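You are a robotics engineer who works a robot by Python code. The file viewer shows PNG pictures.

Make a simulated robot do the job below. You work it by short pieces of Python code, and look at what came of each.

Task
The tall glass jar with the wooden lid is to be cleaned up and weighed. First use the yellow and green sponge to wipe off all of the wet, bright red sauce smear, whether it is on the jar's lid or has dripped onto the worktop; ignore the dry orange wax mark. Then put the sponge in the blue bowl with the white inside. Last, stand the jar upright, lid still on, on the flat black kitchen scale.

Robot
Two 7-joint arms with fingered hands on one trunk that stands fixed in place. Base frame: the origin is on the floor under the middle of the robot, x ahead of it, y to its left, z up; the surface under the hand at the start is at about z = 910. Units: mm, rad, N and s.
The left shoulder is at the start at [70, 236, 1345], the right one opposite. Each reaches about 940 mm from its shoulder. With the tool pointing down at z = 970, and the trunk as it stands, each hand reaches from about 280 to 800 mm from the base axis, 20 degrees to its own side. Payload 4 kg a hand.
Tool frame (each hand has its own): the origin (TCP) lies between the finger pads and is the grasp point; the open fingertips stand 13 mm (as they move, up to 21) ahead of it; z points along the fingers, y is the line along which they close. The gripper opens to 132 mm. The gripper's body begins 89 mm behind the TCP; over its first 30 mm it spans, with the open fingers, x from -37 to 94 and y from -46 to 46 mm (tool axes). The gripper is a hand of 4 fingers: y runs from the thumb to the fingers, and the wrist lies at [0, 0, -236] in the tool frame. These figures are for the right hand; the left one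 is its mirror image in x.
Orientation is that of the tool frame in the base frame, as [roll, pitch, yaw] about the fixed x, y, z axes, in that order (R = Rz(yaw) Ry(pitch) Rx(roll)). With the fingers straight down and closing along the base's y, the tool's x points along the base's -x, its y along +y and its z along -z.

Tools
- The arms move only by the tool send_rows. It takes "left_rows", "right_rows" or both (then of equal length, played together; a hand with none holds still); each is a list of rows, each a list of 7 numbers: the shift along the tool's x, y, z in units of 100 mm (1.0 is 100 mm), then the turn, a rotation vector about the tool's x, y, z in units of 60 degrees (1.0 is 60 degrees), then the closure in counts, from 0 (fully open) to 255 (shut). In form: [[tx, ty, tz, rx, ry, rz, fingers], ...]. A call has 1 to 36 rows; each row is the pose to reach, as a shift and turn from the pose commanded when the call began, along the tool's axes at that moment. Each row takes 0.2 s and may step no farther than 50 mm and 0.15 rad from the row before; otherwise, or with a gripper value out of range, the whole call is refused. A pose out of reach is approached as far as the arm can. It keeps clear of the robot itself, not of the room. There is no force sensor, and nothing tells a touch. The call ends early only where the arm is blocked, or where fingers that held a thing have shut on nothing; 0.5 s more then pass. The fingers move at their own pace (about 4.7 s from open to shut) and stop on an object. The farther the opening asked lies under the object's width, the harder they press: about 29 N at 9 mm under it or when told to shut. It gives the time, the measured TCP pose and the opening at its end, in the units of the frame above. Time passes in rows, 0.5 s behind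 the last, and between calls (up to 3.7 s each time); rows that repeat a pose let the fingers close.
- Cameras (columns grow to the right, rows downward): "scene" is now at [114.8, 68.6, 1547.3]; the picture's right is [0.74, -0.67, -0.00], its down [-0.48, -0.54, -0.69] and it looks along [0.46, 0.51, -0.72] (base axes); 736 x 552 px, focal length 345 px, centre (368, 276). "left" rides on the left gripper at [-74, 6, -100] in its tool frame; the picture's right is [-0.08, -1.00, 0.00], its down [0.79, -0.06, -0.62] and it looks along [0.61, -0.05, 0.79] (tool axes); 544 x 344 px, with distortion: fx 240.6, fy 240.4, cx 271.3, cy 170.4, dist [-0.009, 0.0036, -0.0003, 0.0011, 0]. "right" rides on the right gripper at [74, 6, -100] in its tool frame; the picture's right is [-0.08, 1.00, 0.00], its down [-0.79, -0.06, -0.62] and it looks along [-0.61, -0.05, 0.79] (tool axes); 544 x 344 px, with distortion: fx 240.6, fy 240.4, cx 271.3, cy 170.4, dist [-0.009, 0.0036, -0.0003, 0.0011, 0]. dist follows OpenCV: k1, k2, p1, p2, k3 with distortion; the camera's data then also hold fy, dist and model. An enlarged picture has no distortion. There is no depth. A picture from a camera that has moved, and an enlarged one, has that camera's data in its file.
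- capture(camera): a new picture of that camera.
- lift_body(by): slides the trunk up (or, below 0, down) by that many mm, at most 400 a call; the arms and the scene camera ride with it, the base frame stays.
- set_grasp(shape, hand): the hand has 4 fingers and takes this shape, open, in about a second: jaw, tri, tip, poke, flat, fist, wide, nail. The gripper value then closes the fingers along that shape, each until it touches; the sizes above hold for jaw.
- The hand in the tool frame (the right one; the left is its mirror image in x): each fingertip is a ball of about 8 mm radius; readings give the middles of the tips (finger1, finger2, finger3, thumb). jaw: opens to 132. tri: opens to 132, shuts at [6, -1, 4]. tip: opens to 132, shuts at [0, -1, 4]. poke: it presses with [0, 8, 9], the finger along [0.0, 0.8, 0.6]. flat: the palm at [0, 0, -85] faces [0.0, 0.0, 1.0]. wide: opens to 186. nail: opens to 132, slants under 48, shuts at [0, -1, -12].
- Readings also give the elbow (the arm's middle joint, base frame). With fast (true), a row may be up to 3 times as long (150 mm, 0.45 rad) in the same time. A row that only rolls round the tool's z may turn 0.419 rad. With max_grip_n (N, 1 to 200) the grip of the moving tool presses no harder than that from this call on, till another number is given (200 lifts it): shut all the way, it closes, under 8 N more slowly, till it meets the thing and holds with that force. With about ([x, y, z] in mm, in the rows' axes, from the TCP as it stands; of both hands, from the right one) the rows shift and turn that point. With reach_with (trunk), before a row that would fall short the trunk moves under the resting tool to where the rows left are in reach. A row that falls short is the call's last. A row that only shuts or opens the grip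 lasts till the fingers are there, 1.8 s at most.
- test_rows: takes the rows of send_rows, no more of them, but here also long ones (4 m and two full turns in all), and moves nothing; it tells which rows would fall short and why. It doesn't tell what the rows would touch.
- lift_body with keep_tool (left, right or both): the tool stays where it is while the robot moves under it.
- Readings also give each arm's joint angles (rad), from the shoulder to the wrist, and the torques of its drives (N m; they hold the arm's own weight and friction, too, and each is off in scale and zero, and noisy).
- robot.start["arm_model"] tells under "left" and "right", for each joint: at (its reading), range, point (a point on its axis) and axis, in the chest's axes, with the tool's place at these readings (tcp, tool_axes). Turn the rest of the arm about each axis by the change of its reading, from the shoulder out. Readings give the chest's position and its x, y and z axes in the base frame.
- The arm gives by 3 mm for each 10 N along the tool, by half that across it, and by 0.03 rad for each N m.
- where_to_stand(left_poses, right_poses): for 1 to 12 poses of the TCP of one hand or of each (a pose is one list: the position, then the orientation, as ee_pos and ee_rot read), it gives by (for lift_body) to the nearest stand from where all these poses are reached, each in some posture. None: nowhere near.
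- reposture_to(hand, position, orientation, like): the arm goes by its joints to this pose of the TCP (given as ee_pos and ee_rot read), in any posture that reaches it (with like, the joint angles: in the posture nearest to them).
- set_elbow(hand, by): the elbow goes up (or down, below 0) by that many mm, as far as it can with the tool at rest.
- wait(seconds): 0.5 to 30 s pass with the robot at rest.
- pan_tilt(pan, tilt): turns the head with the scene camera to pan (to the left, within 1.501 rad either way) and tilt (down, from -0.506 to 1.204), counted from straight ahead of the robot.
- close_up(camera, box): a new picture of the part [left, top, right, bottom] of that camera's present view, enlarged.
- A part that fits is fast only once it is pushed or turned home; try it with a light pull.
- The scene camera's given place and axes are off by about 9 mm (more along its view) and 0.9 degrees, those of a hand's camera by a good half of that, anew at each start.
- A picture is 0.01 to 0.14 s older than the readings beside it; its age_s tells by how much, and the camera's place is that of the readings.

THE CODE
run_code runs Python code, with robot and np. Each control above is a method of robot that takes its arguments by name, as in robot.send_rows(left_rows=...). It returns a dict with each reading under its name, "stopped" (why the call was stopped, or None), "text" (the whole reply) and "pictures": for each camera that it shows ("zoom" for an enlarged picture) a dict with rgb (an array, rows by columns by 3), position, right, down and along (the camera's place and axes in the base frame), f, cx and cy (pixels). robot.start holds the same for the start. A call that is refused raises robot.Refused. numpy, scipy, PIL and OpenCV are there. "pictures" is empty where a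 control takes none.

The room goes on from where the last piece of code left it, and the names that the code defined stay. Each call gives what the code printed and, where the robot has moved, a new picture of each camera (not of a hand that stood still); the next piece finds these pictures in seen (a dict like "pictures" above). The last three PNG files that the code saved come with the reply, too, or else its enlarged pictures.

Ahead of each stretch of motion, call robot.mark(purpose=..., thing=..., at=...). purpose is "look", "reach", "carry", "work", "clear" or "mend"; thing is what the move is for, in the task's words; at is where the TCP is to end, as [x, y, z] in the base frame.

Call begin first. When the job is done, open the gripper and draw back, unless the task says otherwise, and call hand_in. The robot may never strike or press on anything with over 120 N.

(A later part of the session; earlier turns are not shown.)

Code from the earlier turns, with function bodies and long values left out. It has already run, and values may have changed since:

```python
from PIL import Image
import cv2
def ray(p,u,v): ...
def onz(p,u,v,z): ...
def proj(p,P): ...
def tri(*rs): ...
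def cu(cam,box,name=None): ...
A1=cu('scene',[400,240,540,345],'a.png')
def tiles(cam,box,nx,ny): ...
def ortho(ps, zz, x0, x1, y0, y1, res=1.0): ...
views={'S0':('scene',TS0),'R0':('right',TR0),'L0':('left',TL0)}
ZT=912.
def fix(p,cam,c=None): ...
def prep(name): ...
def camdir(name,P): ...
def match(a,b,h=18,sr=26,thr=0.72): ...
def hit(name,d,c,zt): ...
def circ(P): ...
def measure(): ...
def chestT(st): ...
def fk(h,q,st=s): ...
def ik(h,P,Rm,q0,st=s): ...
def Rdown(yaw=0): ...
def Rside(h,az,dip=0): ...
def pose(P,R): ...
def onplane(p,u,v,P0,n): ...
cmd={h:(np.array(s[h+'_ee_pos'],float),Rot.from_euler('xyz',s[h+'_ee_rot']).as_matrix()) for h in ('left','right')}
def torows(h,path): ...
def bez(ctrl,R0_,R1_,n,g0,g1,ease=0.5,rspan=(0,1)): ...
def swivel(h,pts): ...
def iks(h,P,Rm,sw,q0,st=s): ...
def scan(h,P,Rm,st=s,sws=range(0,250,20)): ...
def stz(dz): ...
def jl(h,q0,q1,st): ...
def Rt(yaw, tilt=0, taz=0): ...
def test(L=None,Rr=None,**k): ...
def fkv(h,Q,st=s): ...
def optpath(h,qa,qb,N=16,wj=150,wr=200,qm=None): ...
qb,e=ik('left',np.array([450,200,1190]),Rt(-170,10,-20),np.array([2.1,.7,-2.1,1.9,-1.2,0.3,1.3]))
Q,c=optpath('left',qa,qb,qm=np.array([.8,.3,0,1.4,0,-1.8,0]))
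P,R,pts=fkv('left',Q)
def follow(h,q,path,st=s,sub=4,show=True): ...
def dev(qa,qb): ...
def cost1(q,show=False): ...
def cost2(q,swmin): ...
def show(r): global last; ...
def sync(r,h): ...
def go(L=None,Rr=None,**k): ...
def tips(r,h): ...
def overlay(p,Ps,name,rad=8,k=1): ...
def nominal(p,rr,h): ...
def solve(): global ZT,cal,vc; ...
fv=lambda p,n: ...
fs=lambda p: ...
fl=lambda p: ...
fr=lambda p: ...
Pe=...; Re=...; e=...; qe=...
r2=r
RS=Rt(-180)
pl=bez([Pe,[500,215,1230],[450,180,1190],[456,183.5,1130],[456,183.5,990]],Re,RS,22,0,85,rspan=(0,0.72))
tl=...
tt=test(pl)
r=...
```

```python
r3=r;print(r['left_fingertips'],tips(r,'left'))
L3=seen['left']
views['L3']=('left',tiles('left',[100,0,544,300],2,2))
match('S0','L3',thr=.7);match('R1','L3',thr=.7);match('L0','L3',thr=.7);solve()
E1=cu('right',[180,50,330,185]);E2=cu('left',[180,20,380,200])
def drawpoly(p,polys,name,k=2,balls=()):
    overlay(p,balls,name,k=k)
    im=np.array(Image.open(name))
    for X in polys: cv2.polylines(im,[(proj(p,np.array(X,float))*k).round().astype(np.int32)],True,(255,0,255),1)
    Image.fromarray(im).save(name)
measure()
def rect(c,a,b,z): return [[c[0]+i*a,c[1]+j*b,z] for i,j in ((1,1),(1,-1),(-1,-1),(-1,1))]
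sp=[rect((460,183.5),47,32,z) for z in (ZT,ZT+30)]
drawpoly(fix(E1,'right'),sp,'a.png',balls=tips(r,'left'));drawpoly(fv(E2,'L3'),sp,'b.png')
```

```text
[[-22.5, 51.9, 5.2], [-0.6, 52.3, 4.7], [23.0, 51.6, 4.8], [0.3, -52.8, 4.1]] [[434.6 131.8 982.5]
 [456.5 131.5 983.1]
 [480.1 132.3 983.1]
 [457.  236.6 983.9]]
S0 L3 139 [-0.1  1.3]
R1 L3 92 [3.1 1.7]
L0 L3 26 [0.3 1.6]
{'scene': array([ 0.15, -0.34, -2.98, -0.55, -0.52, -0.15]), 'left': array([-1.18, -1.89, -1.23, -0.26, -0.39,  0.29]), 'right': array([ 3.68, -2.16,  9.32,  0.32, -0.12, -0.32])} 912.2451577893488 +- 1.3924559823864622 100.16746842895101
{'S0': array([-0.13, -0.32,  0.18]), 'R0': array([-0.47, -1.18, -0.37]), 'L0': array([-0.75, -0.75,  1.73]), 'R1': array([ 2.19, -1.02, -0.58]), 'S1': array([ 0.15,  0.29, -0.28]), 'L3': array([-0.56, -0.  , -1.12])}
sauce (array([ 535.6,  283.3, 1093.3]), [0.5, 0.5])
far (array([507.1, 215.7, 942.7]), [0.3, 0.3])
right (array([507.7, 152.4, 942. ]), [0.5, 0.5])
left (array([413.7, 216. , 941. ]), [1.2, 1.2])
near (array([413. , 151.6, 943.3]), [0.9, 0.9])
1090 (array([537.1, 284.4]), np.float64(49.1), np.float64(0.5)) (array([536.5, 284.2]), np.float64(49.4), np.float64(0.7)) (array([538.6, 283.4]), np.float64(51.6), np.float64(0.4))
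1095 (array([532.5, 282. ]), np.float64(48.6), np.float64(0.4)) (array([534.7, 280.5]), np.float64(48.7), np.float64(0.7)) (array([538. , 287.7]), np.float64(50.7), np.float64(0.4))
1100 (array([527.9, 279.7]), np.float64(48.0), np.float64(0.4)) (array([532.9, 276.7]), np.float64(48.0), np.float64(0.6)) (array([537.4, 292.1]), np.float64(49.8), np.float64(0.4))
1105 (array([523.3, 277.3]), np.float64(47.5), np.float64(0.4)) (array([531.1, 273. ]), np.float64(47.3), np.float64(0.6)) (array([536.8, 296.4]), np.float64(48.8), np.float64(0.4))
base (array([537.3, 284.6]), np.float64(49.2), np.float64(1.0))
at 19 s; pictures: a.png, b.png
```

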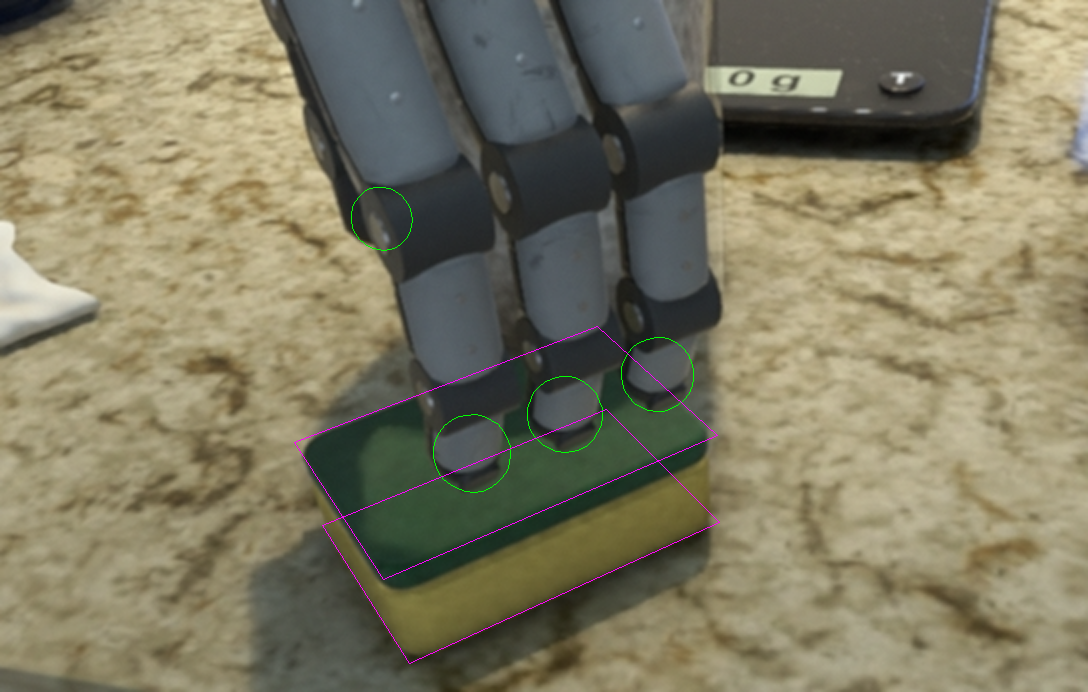

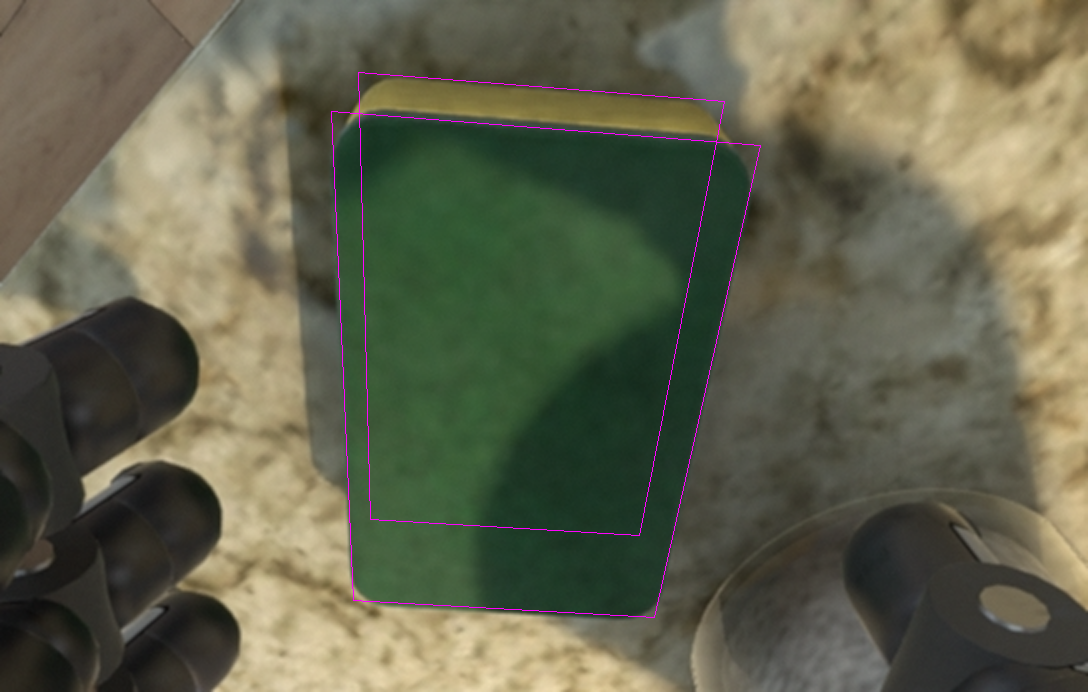

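```python
G=np.array([459,183.5,934.5])
robot.mark(purpose='reach',thing='yellow and green sponge',at=G.tolist())
pl=bez([cmd['left'][0],G],RS,RS,5,85,100)+[(G,RS,160),(G,RS,160)]
r=go(pl,max_grip_n=22)
print(r['left_fingertips'])
E1=cu('right',[180,70,330,195]);drawpoly(fix(E1,'right'),sp,'a.png',balls=tips(r,'left'))
```

```text
left err [0.7 0.5 2.2] [ 0.1 -0.2  0.2]
t 22.7 stopped None
left [459.7, 184.0, 936.7] [-3.14, -0.003, 0.004] w 40.0 q [1.794, 0.604, -2.19, 1.979, -1.049, -0.024, 1.316] tau [17.31, -1.29, 9.98, -0.21, -0.02, -0.13, 0.16] E [366.8, 410.6, 1392.9]
right [402.7, 8.6, 1057.9] [-3.132, -1.428, 1.039] w 131.6 q [0.888, 1.045, -1.887, 2.335, 0.475, -0.141, 2.293] tau [8.33, 5.02, 7.38, 6.25, 1.23, 0.64, 0.0] E [218.0, -517.6, 1208.7]
chest [4.2, -0.7, 1342.8]
>> left joints allow a turn about the tool's z of: [4.363, -1.745]
[[-23.4, 28.5, 4.7], [0.9, 26.8, 4.6], [23.0, 26.9, 4.8], [0.1, -29.3, 3.2]]
at 23 s; pictures: scene, left, a.png
```

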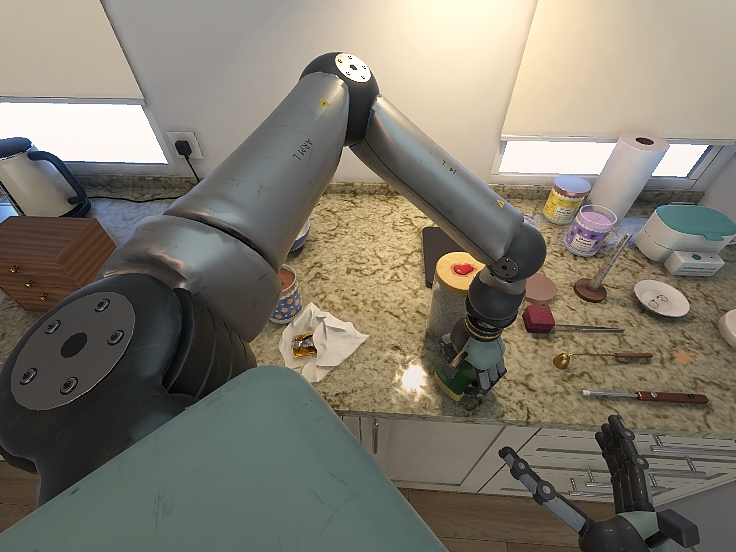

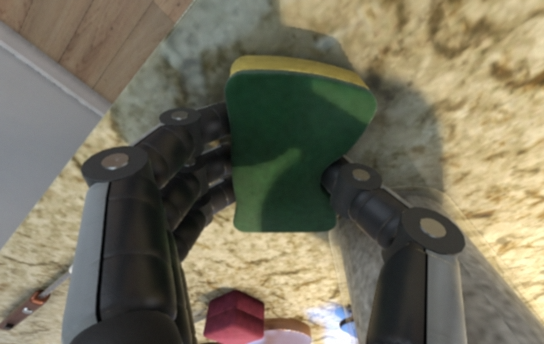

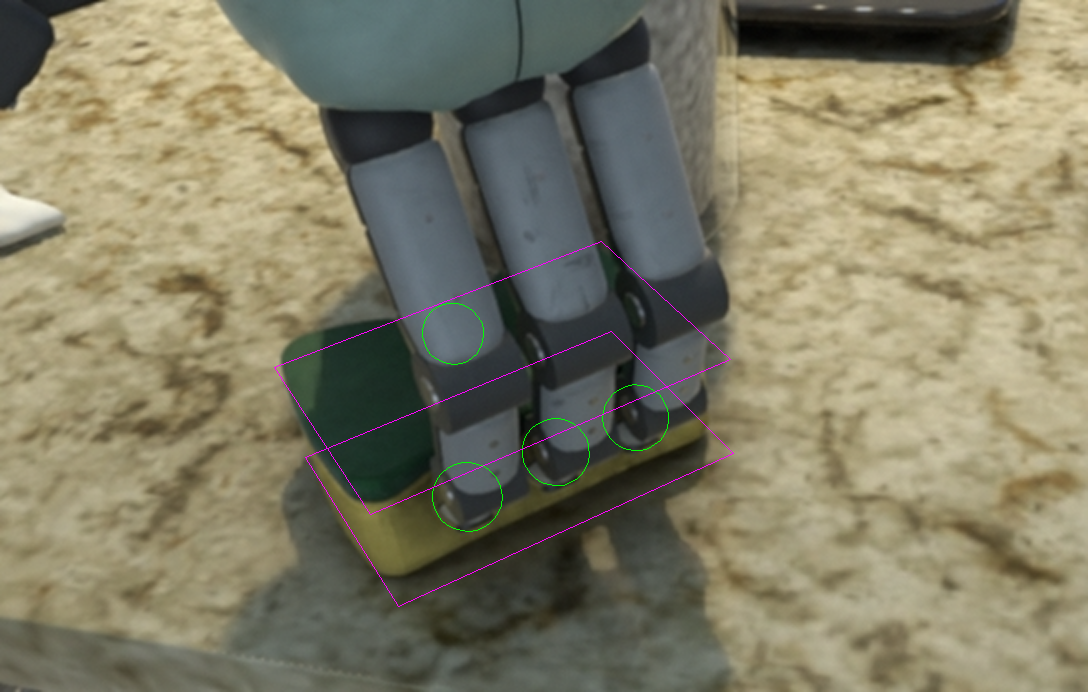

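```python
r4=r
J=np.array([537.,284.5])
RJ=Rside('right',60,3);GJ=np.r_[J,976]-2*RJ[:,2]
pl=bez([G,[445,180,1080],[440,180,1170],[450,200,1165],[490,270,1150]],RS,RS,15,160,160)
pr=[(cmd['right'][0],cmd['right'][1],0)]*5+bez([cmd['right'][0],GJ-200*RJ[:,2],GJ-70*RJ[:,2]],cmd['right'][1],RJ,12,0,0)
for a,b in zip(pl,pr): print(a[0],b[0])
tt=test(pl,pr);print(tt)
```

```text
[457.9 183.2 946.3] [ 405.   10. 1055.]
[456.4 182.9 961.6] [ 405.   10. 1055.]
[454.8 182.5 979.9] [ 405.   10. 1055.]
[ 453.   182.2 1000.5] [ 405.   10. 1055.]
[ 451.2  182.1 1022.9] [ 405.   10. 1055.]
[ 449.5  182.2 1046.8] [ 408.3   20.3 1048.1]
[ 448.   182.9 1071.4] [ 413.    34.2 1039.4]
[ 447.1  184.6 1096.3] [ 419.1   51.2 1029.7]
[ 447.3  188.2 1120.7] [ 426.6   70.7 1019.7]
[ 450.2  196.5 1142.8] [ 435.3   91.9 1010.1]
[ 458.1  212.7 1155.4] [ 445.1  114.1 1001.6]
[ 467.9  230.8 1156.9] [455.6 136.4 994.5]
[ 476.7  246.7 1154.8] [466.3 158.2 988.9]
[ 484.2  259.8 1152.2] [476.8 178.4 984.8]
[ 490.  270. 1150.] [486.4 196.3 982.2]
every row is in reach
at 23 s; pictures: scene
```

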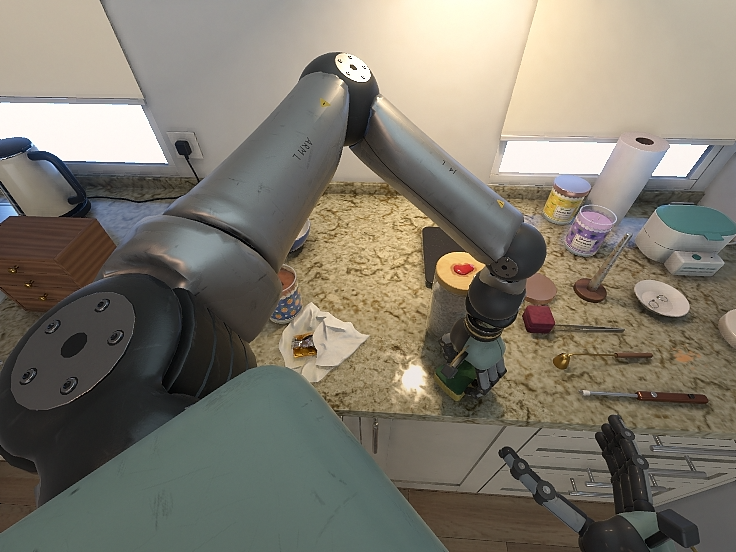

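```python
robot.mark(purpose='carry',thing='yellow and green sponge',at=[490,270,1150])
r=go(pl,pr)
r5=r;print(r['left_fingertips'])
def ring(c,rad,z): 
    th=np.linspace(0,2*np.pi,60);return np.c_[c[0]+rad*np.cos(th),c[1]+rad*np.sin(th),np.full(60,z)]
drawpoly(fix(seen['right'],'right'),[ring(J,50,ZT)],'a.png')
drawpoly(fix(seen['left'],'left'),[ring(J,49,1091),ring(J,50,ZT)],'b.png')
F1=cu('scene',[400,220,560,400]);drawpoly(fix(F1,'scene'),[ring(J,49,1091),ring(J,50,ZT)],'c.png',k=1.5)
L5=seen['left']
```

```text
left err [ 0.1 -1.9  1.8] [-0.  -0.2  0.2]
right err [-2.5 -1.9  2.2] [ 0.1 -0.2  0.2]
t 27.5 stopped None
left [490.1, 268.1, 1151.8] [-3.142, -0.003, 0.004] w 43.9 q [2.347, 0.771, -2.239, 1.977, -1.283, 0.447, 1.093] tau [14.48, -6.45, 10.51, -2.84, 0.16, -0.09, 0.15] E [275.8, 461.1, 1517.8]
right [498.5, 220.3, 982.0] [3.11, -1.522, 1.082] w 131.6 q [0.792, 0.311, -1.758, 1.609, 0.511, -0.138, 2.388] tau [12.22, -2.36, 9.43, 5.74, 1.39, 0.61, 0.0] E [310.3, -312.0, 1100.2]
chest [3.8, 1.7, 1345.0]
>> left joints allow a turn about the tool's z of: [4.014, -1.92]
>> right joints allow a turn about the tool's z of: [1.396, -5.76]
[[-22.6, 29.3, 6.1], [-0.3, 28.8, 6.4], [22.5, 29.3, 5.9], [-0.8, -34.9, 4.7]]
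at 28 s; pictures: scene, right, left, a.png, b.png, c.png
```

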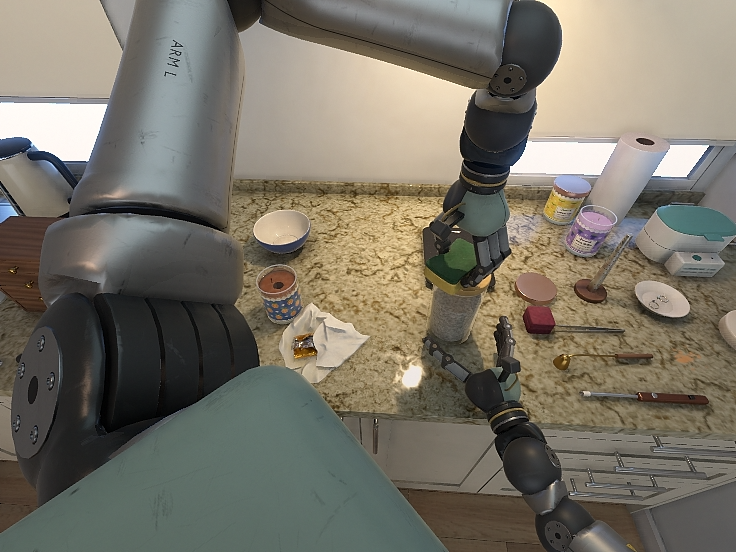

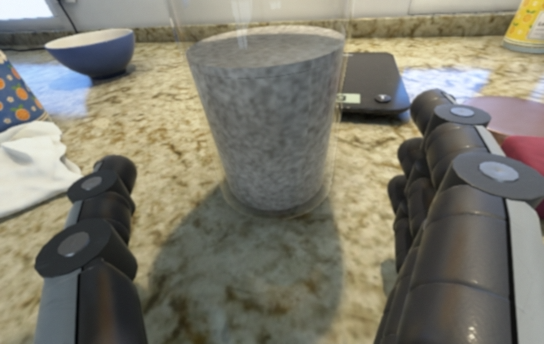

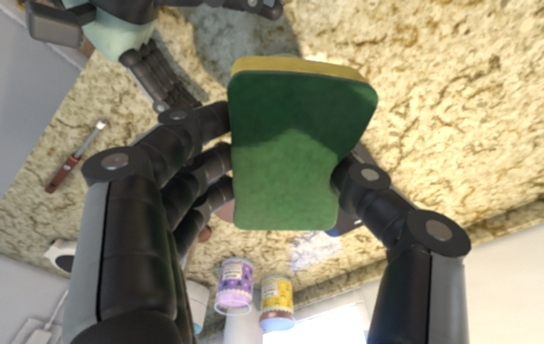

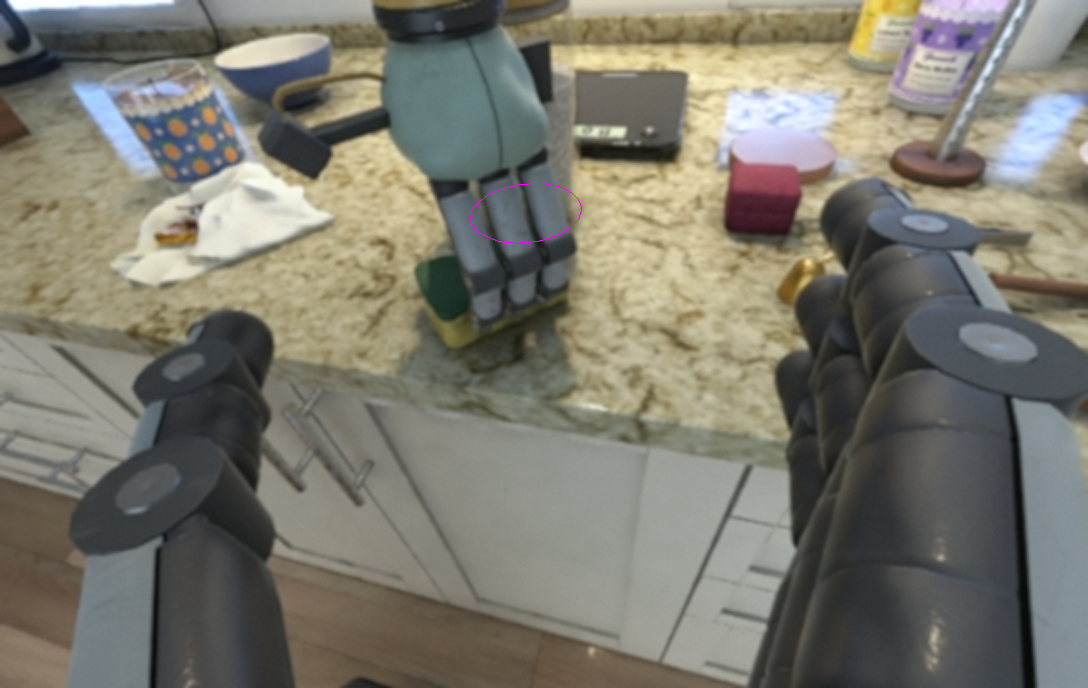

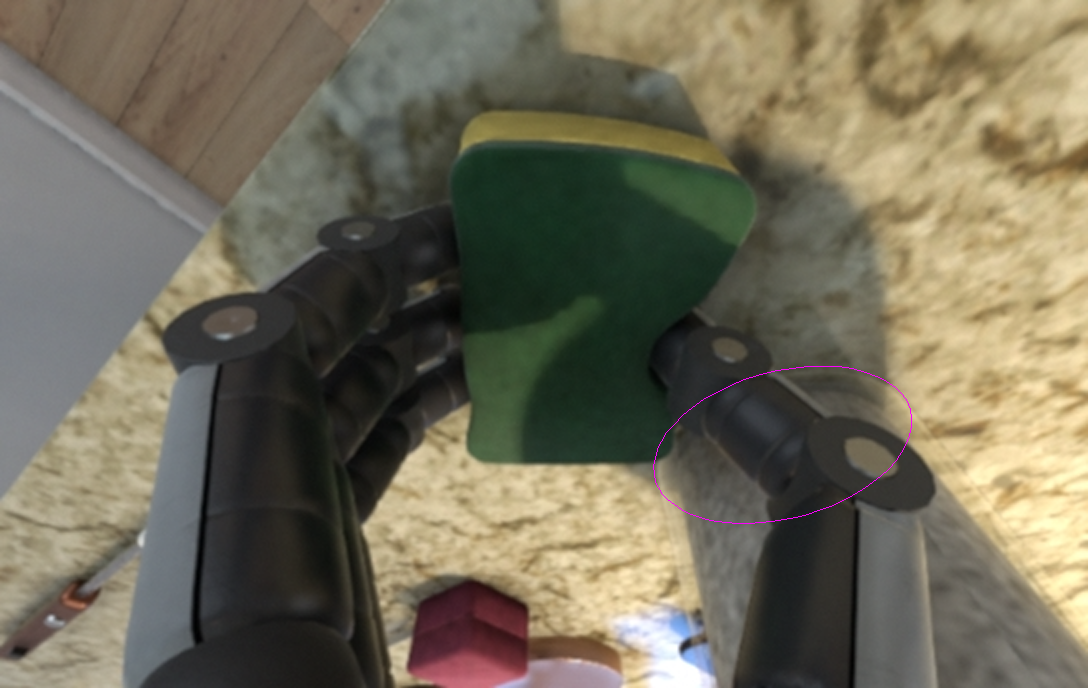

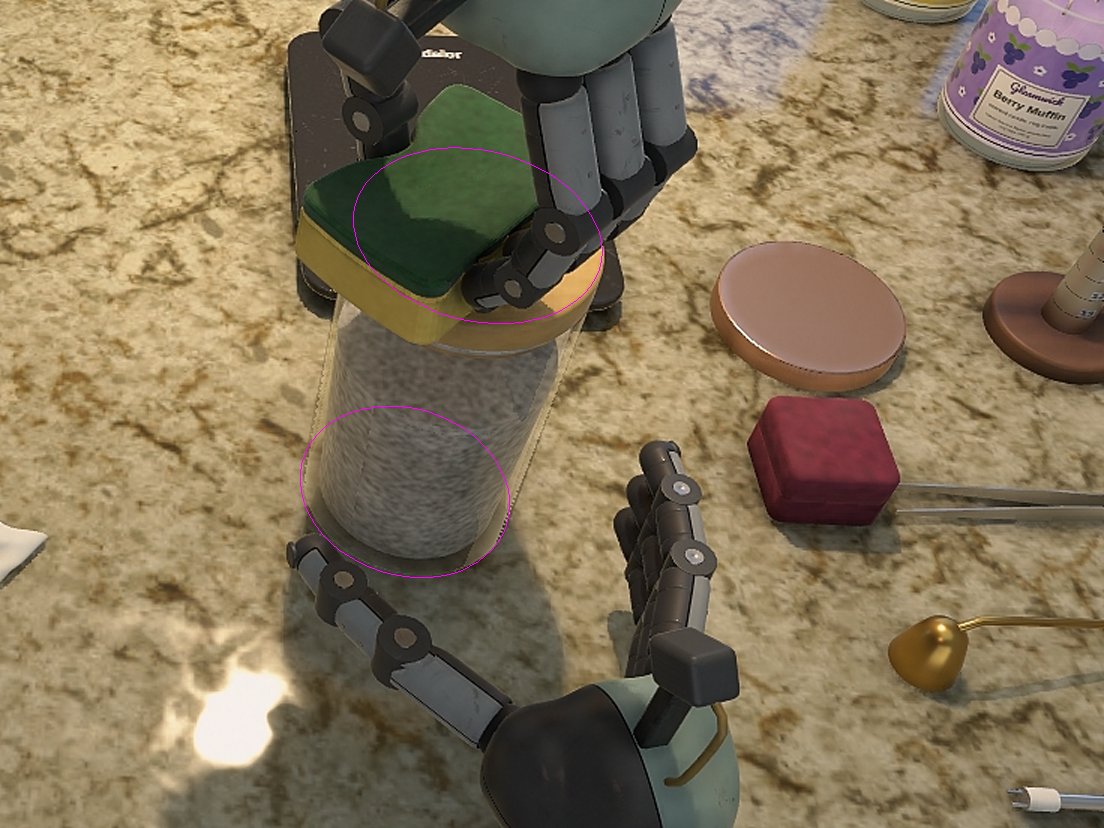

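```python
L5=seen['left'];R5=seen['right'];S5=seen['scene']
drawpoly(fix(R5,'right'),[ring(J,50,ZT)],'a.png')
F2=cu('left',[200,40,400,240],'b.png')
F3=cu('scene',[412,225,522,307],'c.png')
print(R5['position']-(cmd['right'][0]+cmd['right'][1]@[74,6,-100]), L5['position']-(cmd['left'][0]+cmd['left'][1]@[-74,6,-100]),S5['position'])
```

```text
[-2.8  1.5  2.4] [ 0.1 -1.8  2.5] [ 114.6   68.  1547.6]
at 28 s; pictures: a.png, b.png, c.png
```

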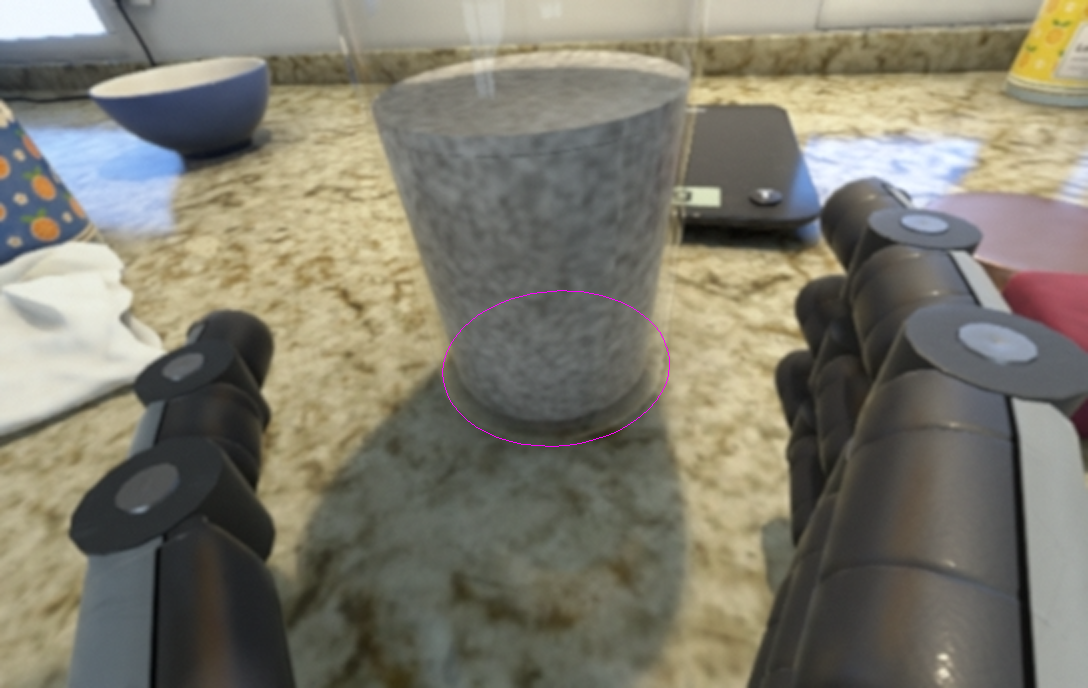

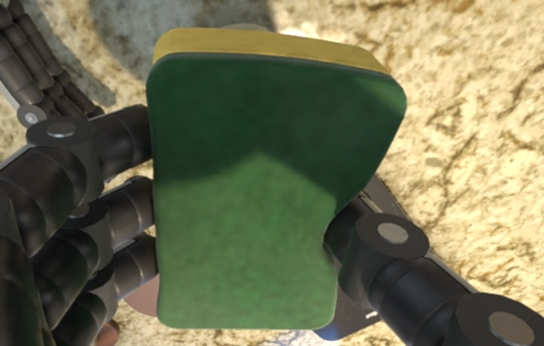

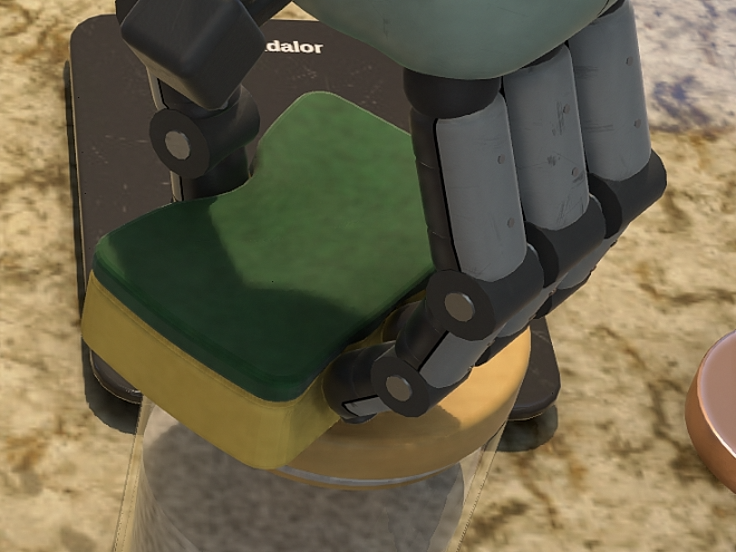

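```python
a=fix(F2,'left');b=fix(F3,'scene');T0=np.array(r5['left_ee_pos'])
for n,u,v in [('near-fingers top',(152,62),(280,381)),('near-fingers seam',(153,57),(279,402)),('near-fingers bottom',(161,33),(268,469)),('near-thumb top',(400,88),(94,252)),('near-thumb bottom',(376,53),(82,330)),('far-thumb top',(328,326),(315,91))]:
    X,e=tri(ray(a,*u),ray(b,*v));print(n,X-T0,e)
print(onz(a,162,324,T0[2]+7)-T0, onz(a,325,245,T0[2]+7)-T0,onz(a,157,230,T0[2]+7)-T0)
overlay(b,tips(r5,'left'),'a.png')
```

```text
near-fingers top [-46.3 -21.1   6.6] [0.3, 0.3]
near-fingers seam [-45.2 -21.8  -0.7] [0.1, 0.1]
near-fingers bottom [-44.6 -22.8 -24.3] [0.3, 0.3]
near-thumb top [-43.7  37.1   3.5] [0.1, 0.1]
near-thumb bottom [-43.7  38.2 -24.1] [1.0, 1.0]
far-thumb top [44.3 39.7  3.7] [0.7, 0.7]
[ 44.3 -20.4   7. ] [ 3.3 29.   7. ] [  1.1 -21.    7. ]
at 28 s; pictures: a.png
```

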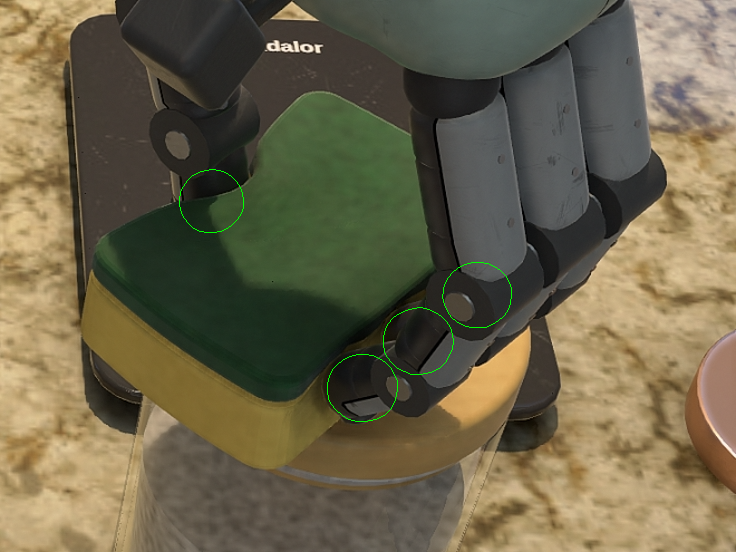

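```python
GJ2=GJ+2*RJ[:,1]+2*RJ[:,2]
robot.mark(purpose='reach',thing='tall glass jar with the wooden lid',at=[float(v) for v in GJ2.round()])
pr=bez([cmd['right'][0],GJ2],RJ,RJ,6,0,15)+[(GJ2,RJ,95)]*2
pl=bez([cmd['left'][0],[525,281,1150],[530,281,1130]],RS,RS,6,160,160)
r=go(pl,pr,max_grip_n=22);r6=r
print(r['right_fingertips'],r['left_fingertips'])
F1=cu('scene',[400,220,560,400]);drawpoly(fix(F1,'scene'),[ring(J,49,1091),ring(J,50,ZT)],'c.png',k=1.5)
```

```text
left err [-1.9 -0.3  0.1] [-0.  -0.2  0.2]
right err [-0.4 -1.1  1.7] [ 0.1 -0.2  0.1]
t 30.8 stopped None
left [528.1, 280.7, 1130.1] [-3.142, -0.003, 0.004] w 43.9 q [2.265, 0.723, -2.267, 1.82, -1.253, 0.431, 0.991] tau [16.49, -5.89, 10.69, -3.1, 0.18, -0.12, 0.24] E [296.5, 446.0, 1508.0]
right [538.3, 282.4, 977.7] [3.108, -1.521, 1.082] w 92.4 q [0.806, 0.119, -1.703, 1.353, 0.447, -0.096, 2.454] tau [12.7, -6.46, 8.86, 5.93, 1.29, 0.64, -0.06] E [319.3, -246.9, 1100.6]
chest [4.3, 2.0, 1344.5]
>> left joints allow a turn about the tool's z of: [4.014, -2.094]
>> right joints allow a turn about the tool's z of: [1.222, -6.109]
[[22.9, 53.1, 4.4], [-0.6, 54.2, 5.9], [-22.3, 52.5, 5.9], [0.7, -57.0, 3.8]] [[-22.6, 29.3, 6.1], [-0.3, 28.8, 6.4], [22.5, 29.3, 5.9], [-0.8, -34.9, 4.7]]
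at 31 s; pictures: scene, right, left, c.png
```

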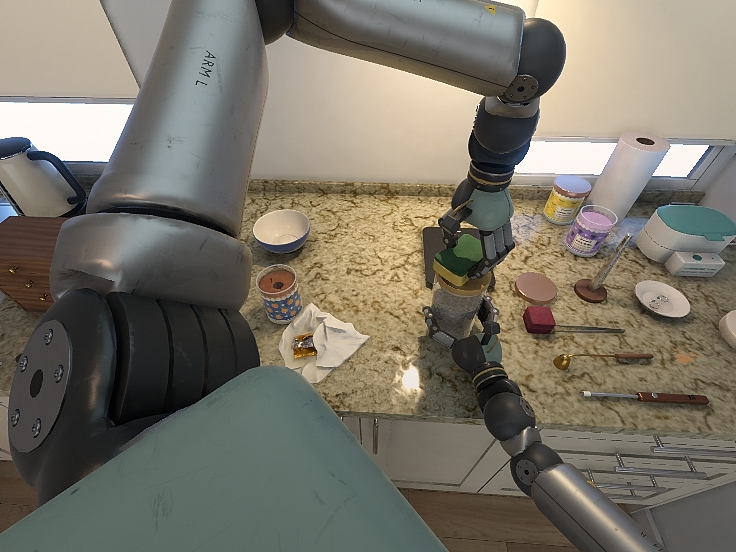

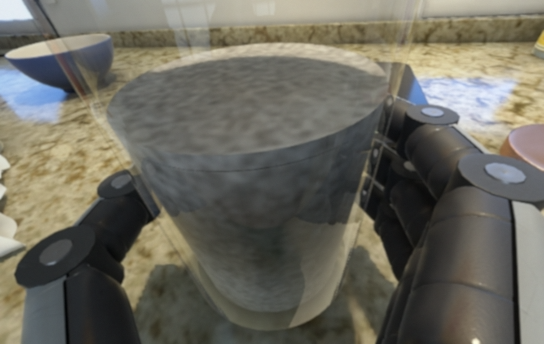

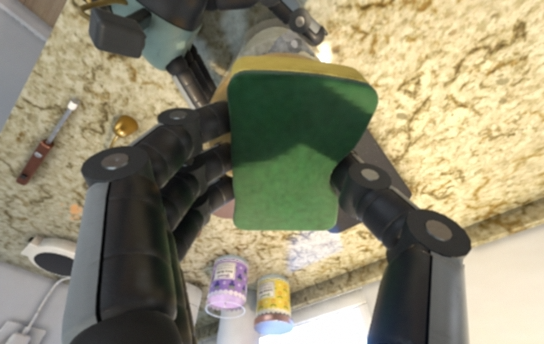

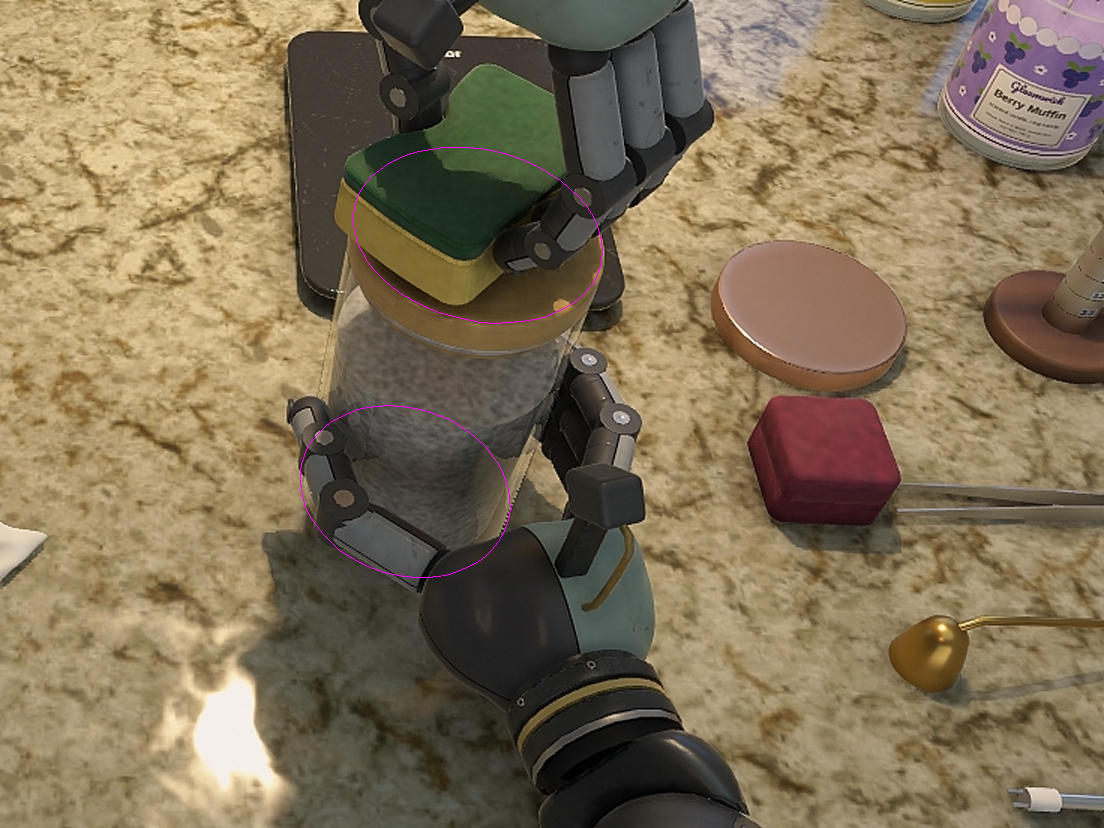

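```python
robot.mark(purpose='work',thing='red sauce smear on the lid',at=[562,281,1111])
pl=[(np.array(p,float),RS,160) for p in [(528,281,1123),(526,281,1117),(525,281,1113),(526,281,1111),(534,281,1111),(545,281,1111),(556,281,1111),(562,281,1111)]]
r=go(pl);r7=r
print(r['right_fingertips'],r['left_fingertips'])
F1=cu('scene',[412,215,542,312]);drawpoly(fix(F1,'scene'),[ring(J,49,1091)],'c.png',k=1.5)
```

```text
left err [-2.6 -1.5  0.9] [-0.   0.3  0.2]
t 32.8 stopped None
left [559.4, 279.5, 1111.9] [3.141, 0.005, 0.003] w 44.1 q [2.194, 0.654, -2.29, 1.689, -1.211, 0.442, 0.941] tau [16.49, -5.74, 10.31, -4.19, 0.87, -0.91, 0.17] E [314.9, 425.7, 1495.8]
right [538.7, 282.5, 977.9] [-3.11, -1.52, 1.015] w 91.9 q [0.806, 0.117, -1.702, 1.347, 0.443, -0.093, 2.457] tau [12.55, -6.93, 7.86, 6.73, 1.07, 0.93, -0.14] E [322.0, -245.4, 1096.6]
chest [3.6, 1.6, 1344.7]
>> left joints allow a turn about the tool's z of: [4.014, -2.094]
[[22.9, 53.1, 4.4], [-0.6, 54.2, 5.9], [-22.3, 52.5, 5.9], [-0.1, -55.9, 4.7]] [[-22.6, 29.3, 6.1], [-0.3, 28.8, 6.4], [22.5, 29.3, 5.9], [0.7, -33.2, 4.1]]
at 33 s; pictures: scene, right, left, c.png
```

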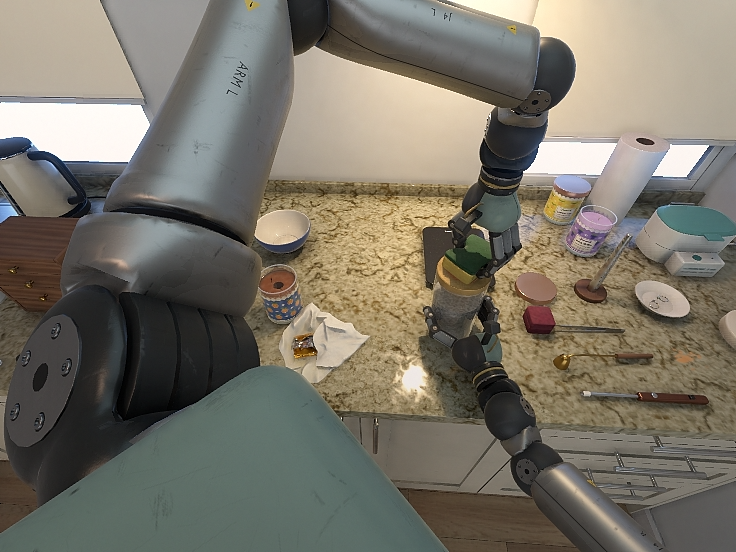

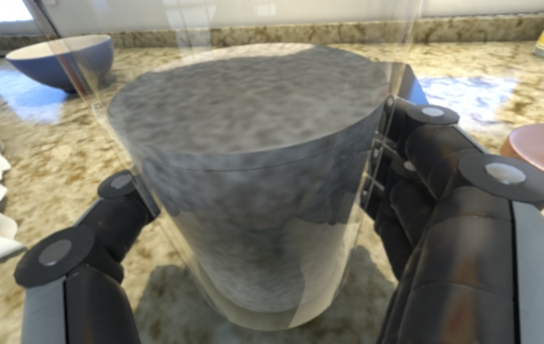

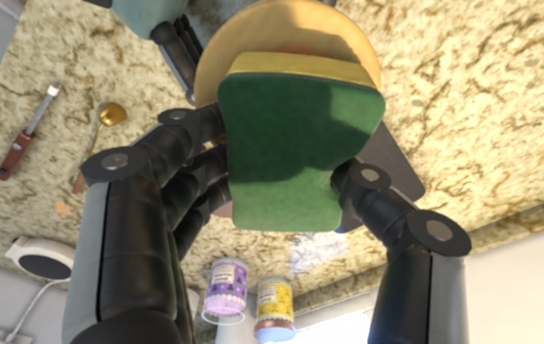

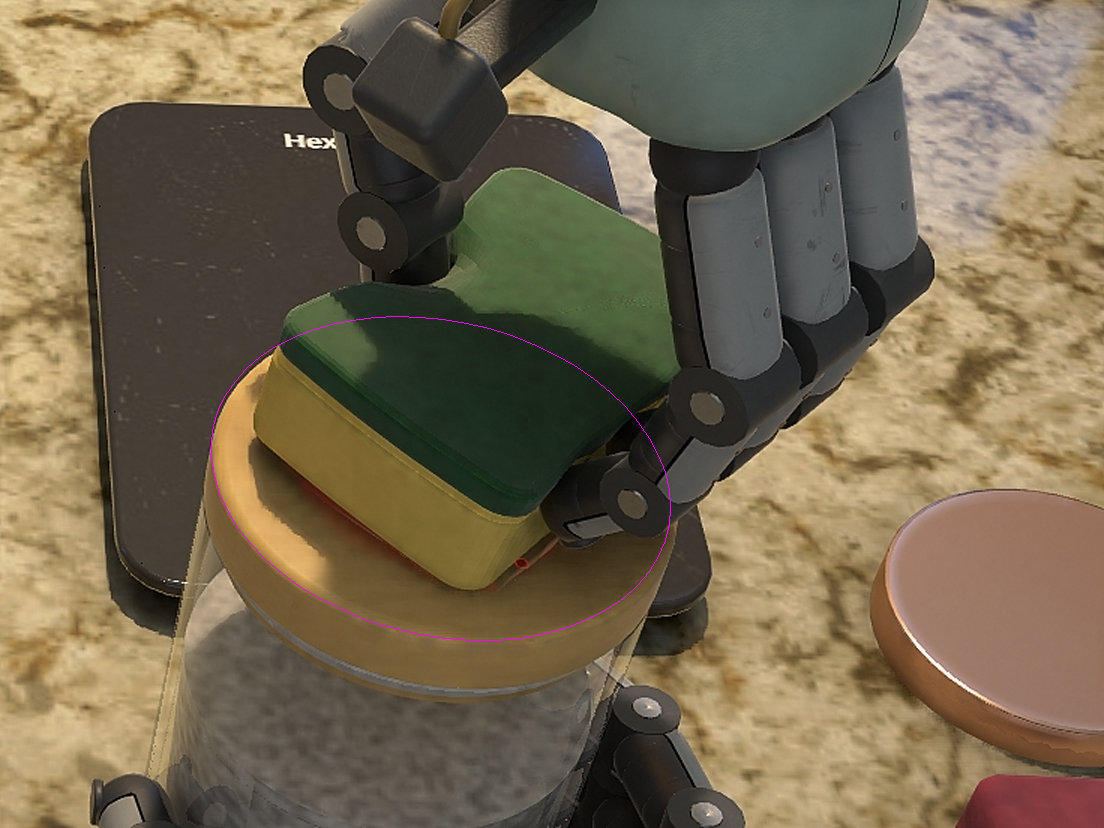

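```python
robot.mark(purpose='work',thing='red sauce smear on the lid',at=[575,300,1150])
pl=[]
N=28
for i in range(1,N+1):
    th=2*np.pi*i/12.5
    pl.append((np.array([538+24*np.cos(th),278-9*np.sin(th),1111]),RS,160))
e=pl[-1][0]
pl+=bez([e,e+[0,2,30],[560,285,1150],[590,300,1150]],RS,RS,7,160,160)
r=go(pl);r8=r
F1=cu('scene',[420,235,520,310],'a.png')
F2=cu('left',[150,0,400,150],'b.png')
```

```text
left err [0.6 1.5 0.1] [-0.1  0.1  0.2]
t 40.2 stopped None
left [590.6, 301.5, 1150.1] [3.14, 0.001, 0.004] w 44.5 q [2.232, 0.604, -2.321, 1.524, -1.262, 0.543, 0.805] tau [18.24, -5.22, 10.21, -3.97, 0.15, -0.07, 0.2] E [320.9, 411.9, 1508.6]
right [538.0, 282.2, 977.7] [3.102, -1.52, 1.087] w 91.1 q [0.805, 0.119, -1.703, 1.351, 0.445, -0.093, 2.452] tau [13.09, -6.02, 9.46, 5.11, 1.33, 0.62, 0.04] E [318.3, -247.9, 1100.7]
chest [4.3, 1.8, 1345.0]
>> left joints allow a turn about the tool's z of: [3.84, -2.269]
at 40 s; pictures: scene, right, left, a.png, b.png
```

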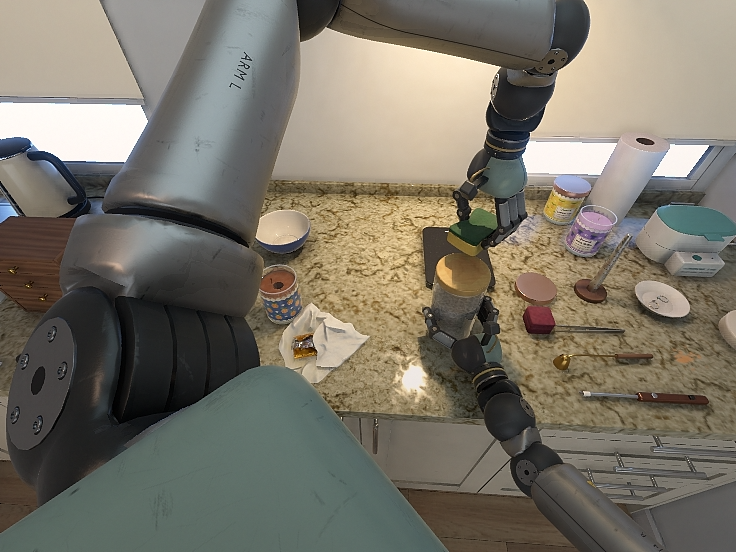

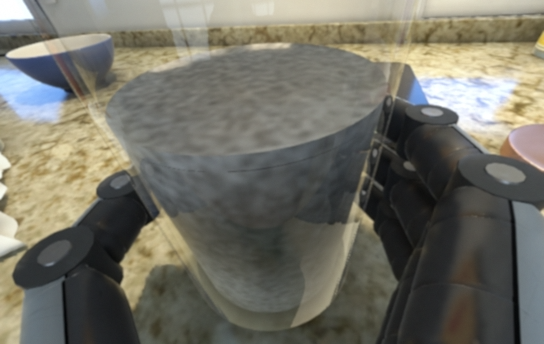

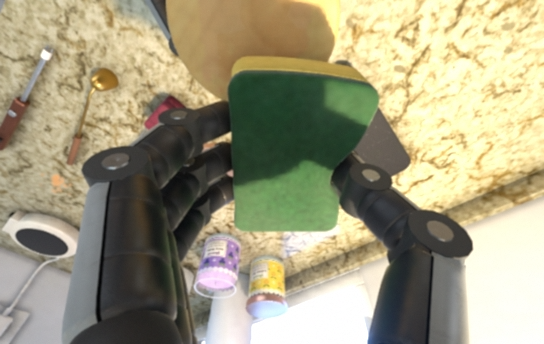

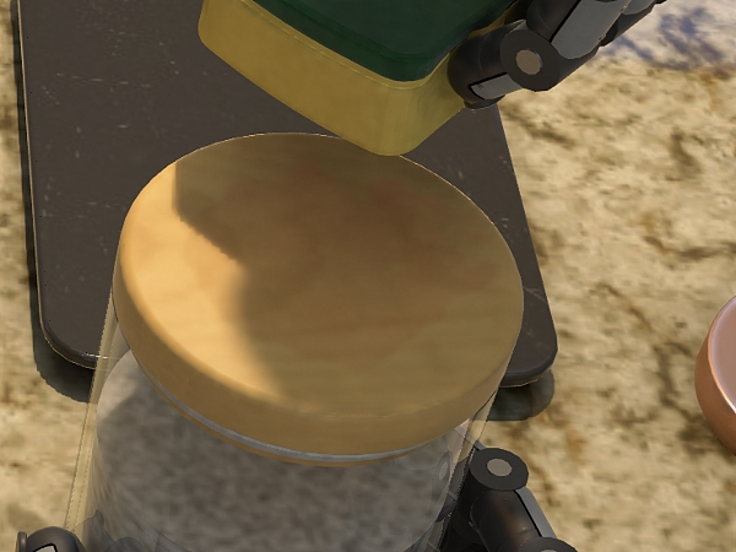

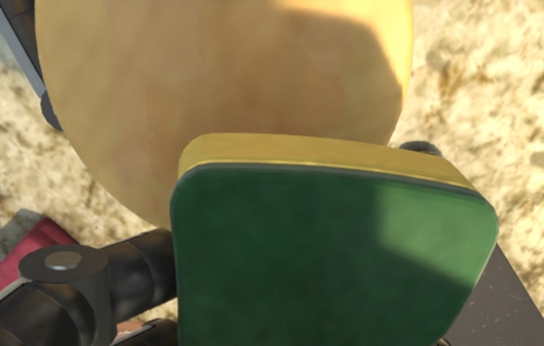

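```python
def lidmap(p):
    im=ortho([p],1091,J[0]-60,J[0]+60,J[1]-60,J[1]+60,0.3)
    f=cv2.GaussianBlur(im.astype(np.float32),(0,0),2.5)+1
    red=np.log(f[...,0]/f[...,1])-0.4*np.log(f[...,1]/f[...,2])
    yy,xx=np.mgrid[:im.shape[0],:im.shape[1]];m=np.hypot(yy-200,xx-200)<150
    print(np.percentile(red[m],[5,25,50,75,95,99.5])*100)
    b=np.percentile(red[m],10)
    hm=cv2.applyColorMap(np.clip((red-b+0.02)/0.16*255,0,255).astype(np.uint8),cv2.COLORMAP_JET)[...,::-1]
    return np.vstack([im,hm])
M0=lidmap(fs(A1));M1=lidmap(fix(F1,'scene'))
Image.fromarray(np.hstack([M0,M1,lidmap(fix(F2,'left'))])).save('a.png')
```

```text
[ -0.7   1.3   2.4   3.8 129.5 148. ]
[-0.1  2.1  4.6  7.3 10.8 13.9]
[-78.6  -1.5   0.    4.6   6.5   7.8]
at 40 s; pictures: a.png
```

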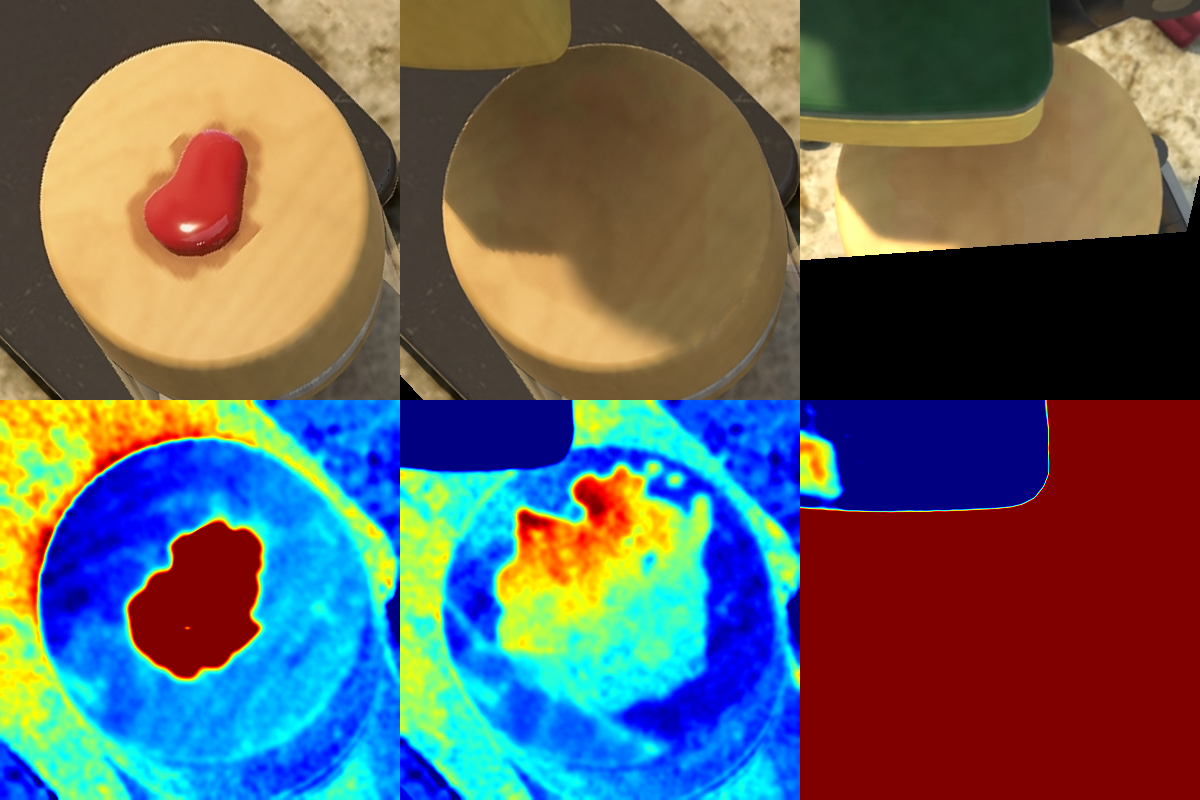

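```python
robot.mark(purpose='work',thing='red sauce smear on the lid',at=[590,300,1150])
pl=bez([cmd['left'][0],[566,290,1135],[562,288,1110]],RS,RS,5,160,160)
N=46
for i in range(N+1):
    th=2*np.pi*i/11
    pl.append((np.array([541+28*np.cos(th),279-14*np.sin(th),1110]),RS,160))
e=pl[-1][0]
pl+=bez([e,e+[-5,2,30],[560,285,1150],[590,300,1150]],RS,RS,6,160,160)
r=go(pl[:28])
F3=cu('scene',[420,235,520,310],'b.png')
r=go(pl[28:]);r9=r
F1=cu('scene',[420,235,520,310],'c.png')
M2=lidmap(fix(F1,'scene'))
Image.fromarray(np.hstack([M0,M1,M2])).save('a.png')
```

```text
left err [-0.6  1.3  1.1] [0.2 0.2 0.3]
t 46.2 stopped None
left [568.4, 280.3, 1111.1] [-3.138, 0.004, 0.005] w 44.9 q [2.173, 0.641, -2.278, 1.651, -1.22, 0.443, 0.923] tau [16.72, -4.97, 11.25, -3.62, 1.14, -0.47, 0.22] E [318.9, 424.9, 1492.6]
right [538.3, 282.6, 977.8] [-3.114, -1.522, 1.022] w 90.0 q [0.803, 0.117, -1.7, 1.347, 0.443, -0.091, 2.456] tau [12.6, -6.22, 8.31, 5.91, 1.29, 0.59, -0.1] E [317.4, -244.3, 1102.2]
chest [4.5, 2.3, 1344.5]
>> left joints allow a turn about the tool's z of: [4.014, -2.094]
left err [-0.3 -1.1 -0.4] [-0.1  0.2  0.2]
t 52.6 stopped None
left [589.7, 298.9, 1149.6] [3.14, 0.003, 0.004] w 45.1 q [2.227, 0.6, -2.311, 1.52, -1.269, 0.541, 0.806] tau [18.81, -4.85, 10.16, -3.3, 0.22, -0.25, 0.22] E [320.3, 412.6, 1510.6]
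right [537.8, 282.1, 977.7] [3.096, -1.52, 1.094] w 89.7 q [0.803, 0.12, -1.7, 1.353, 0.443, -0.094, 2.449] tau [13.23, -4.62, 9.46, 5.05, 1.51, 0.41, -0.03] E [320.3, -245.9, 1098.8]
chest [4.0, 1.7, 1343.1]
>> left joints allow a turn about the tool's z of: [3.84, -2.269]
[-0.1  0.8  1.8  2.6  3.9  4.9]
at 53 s; pictures: scene, b.png, c.png, a.png
```

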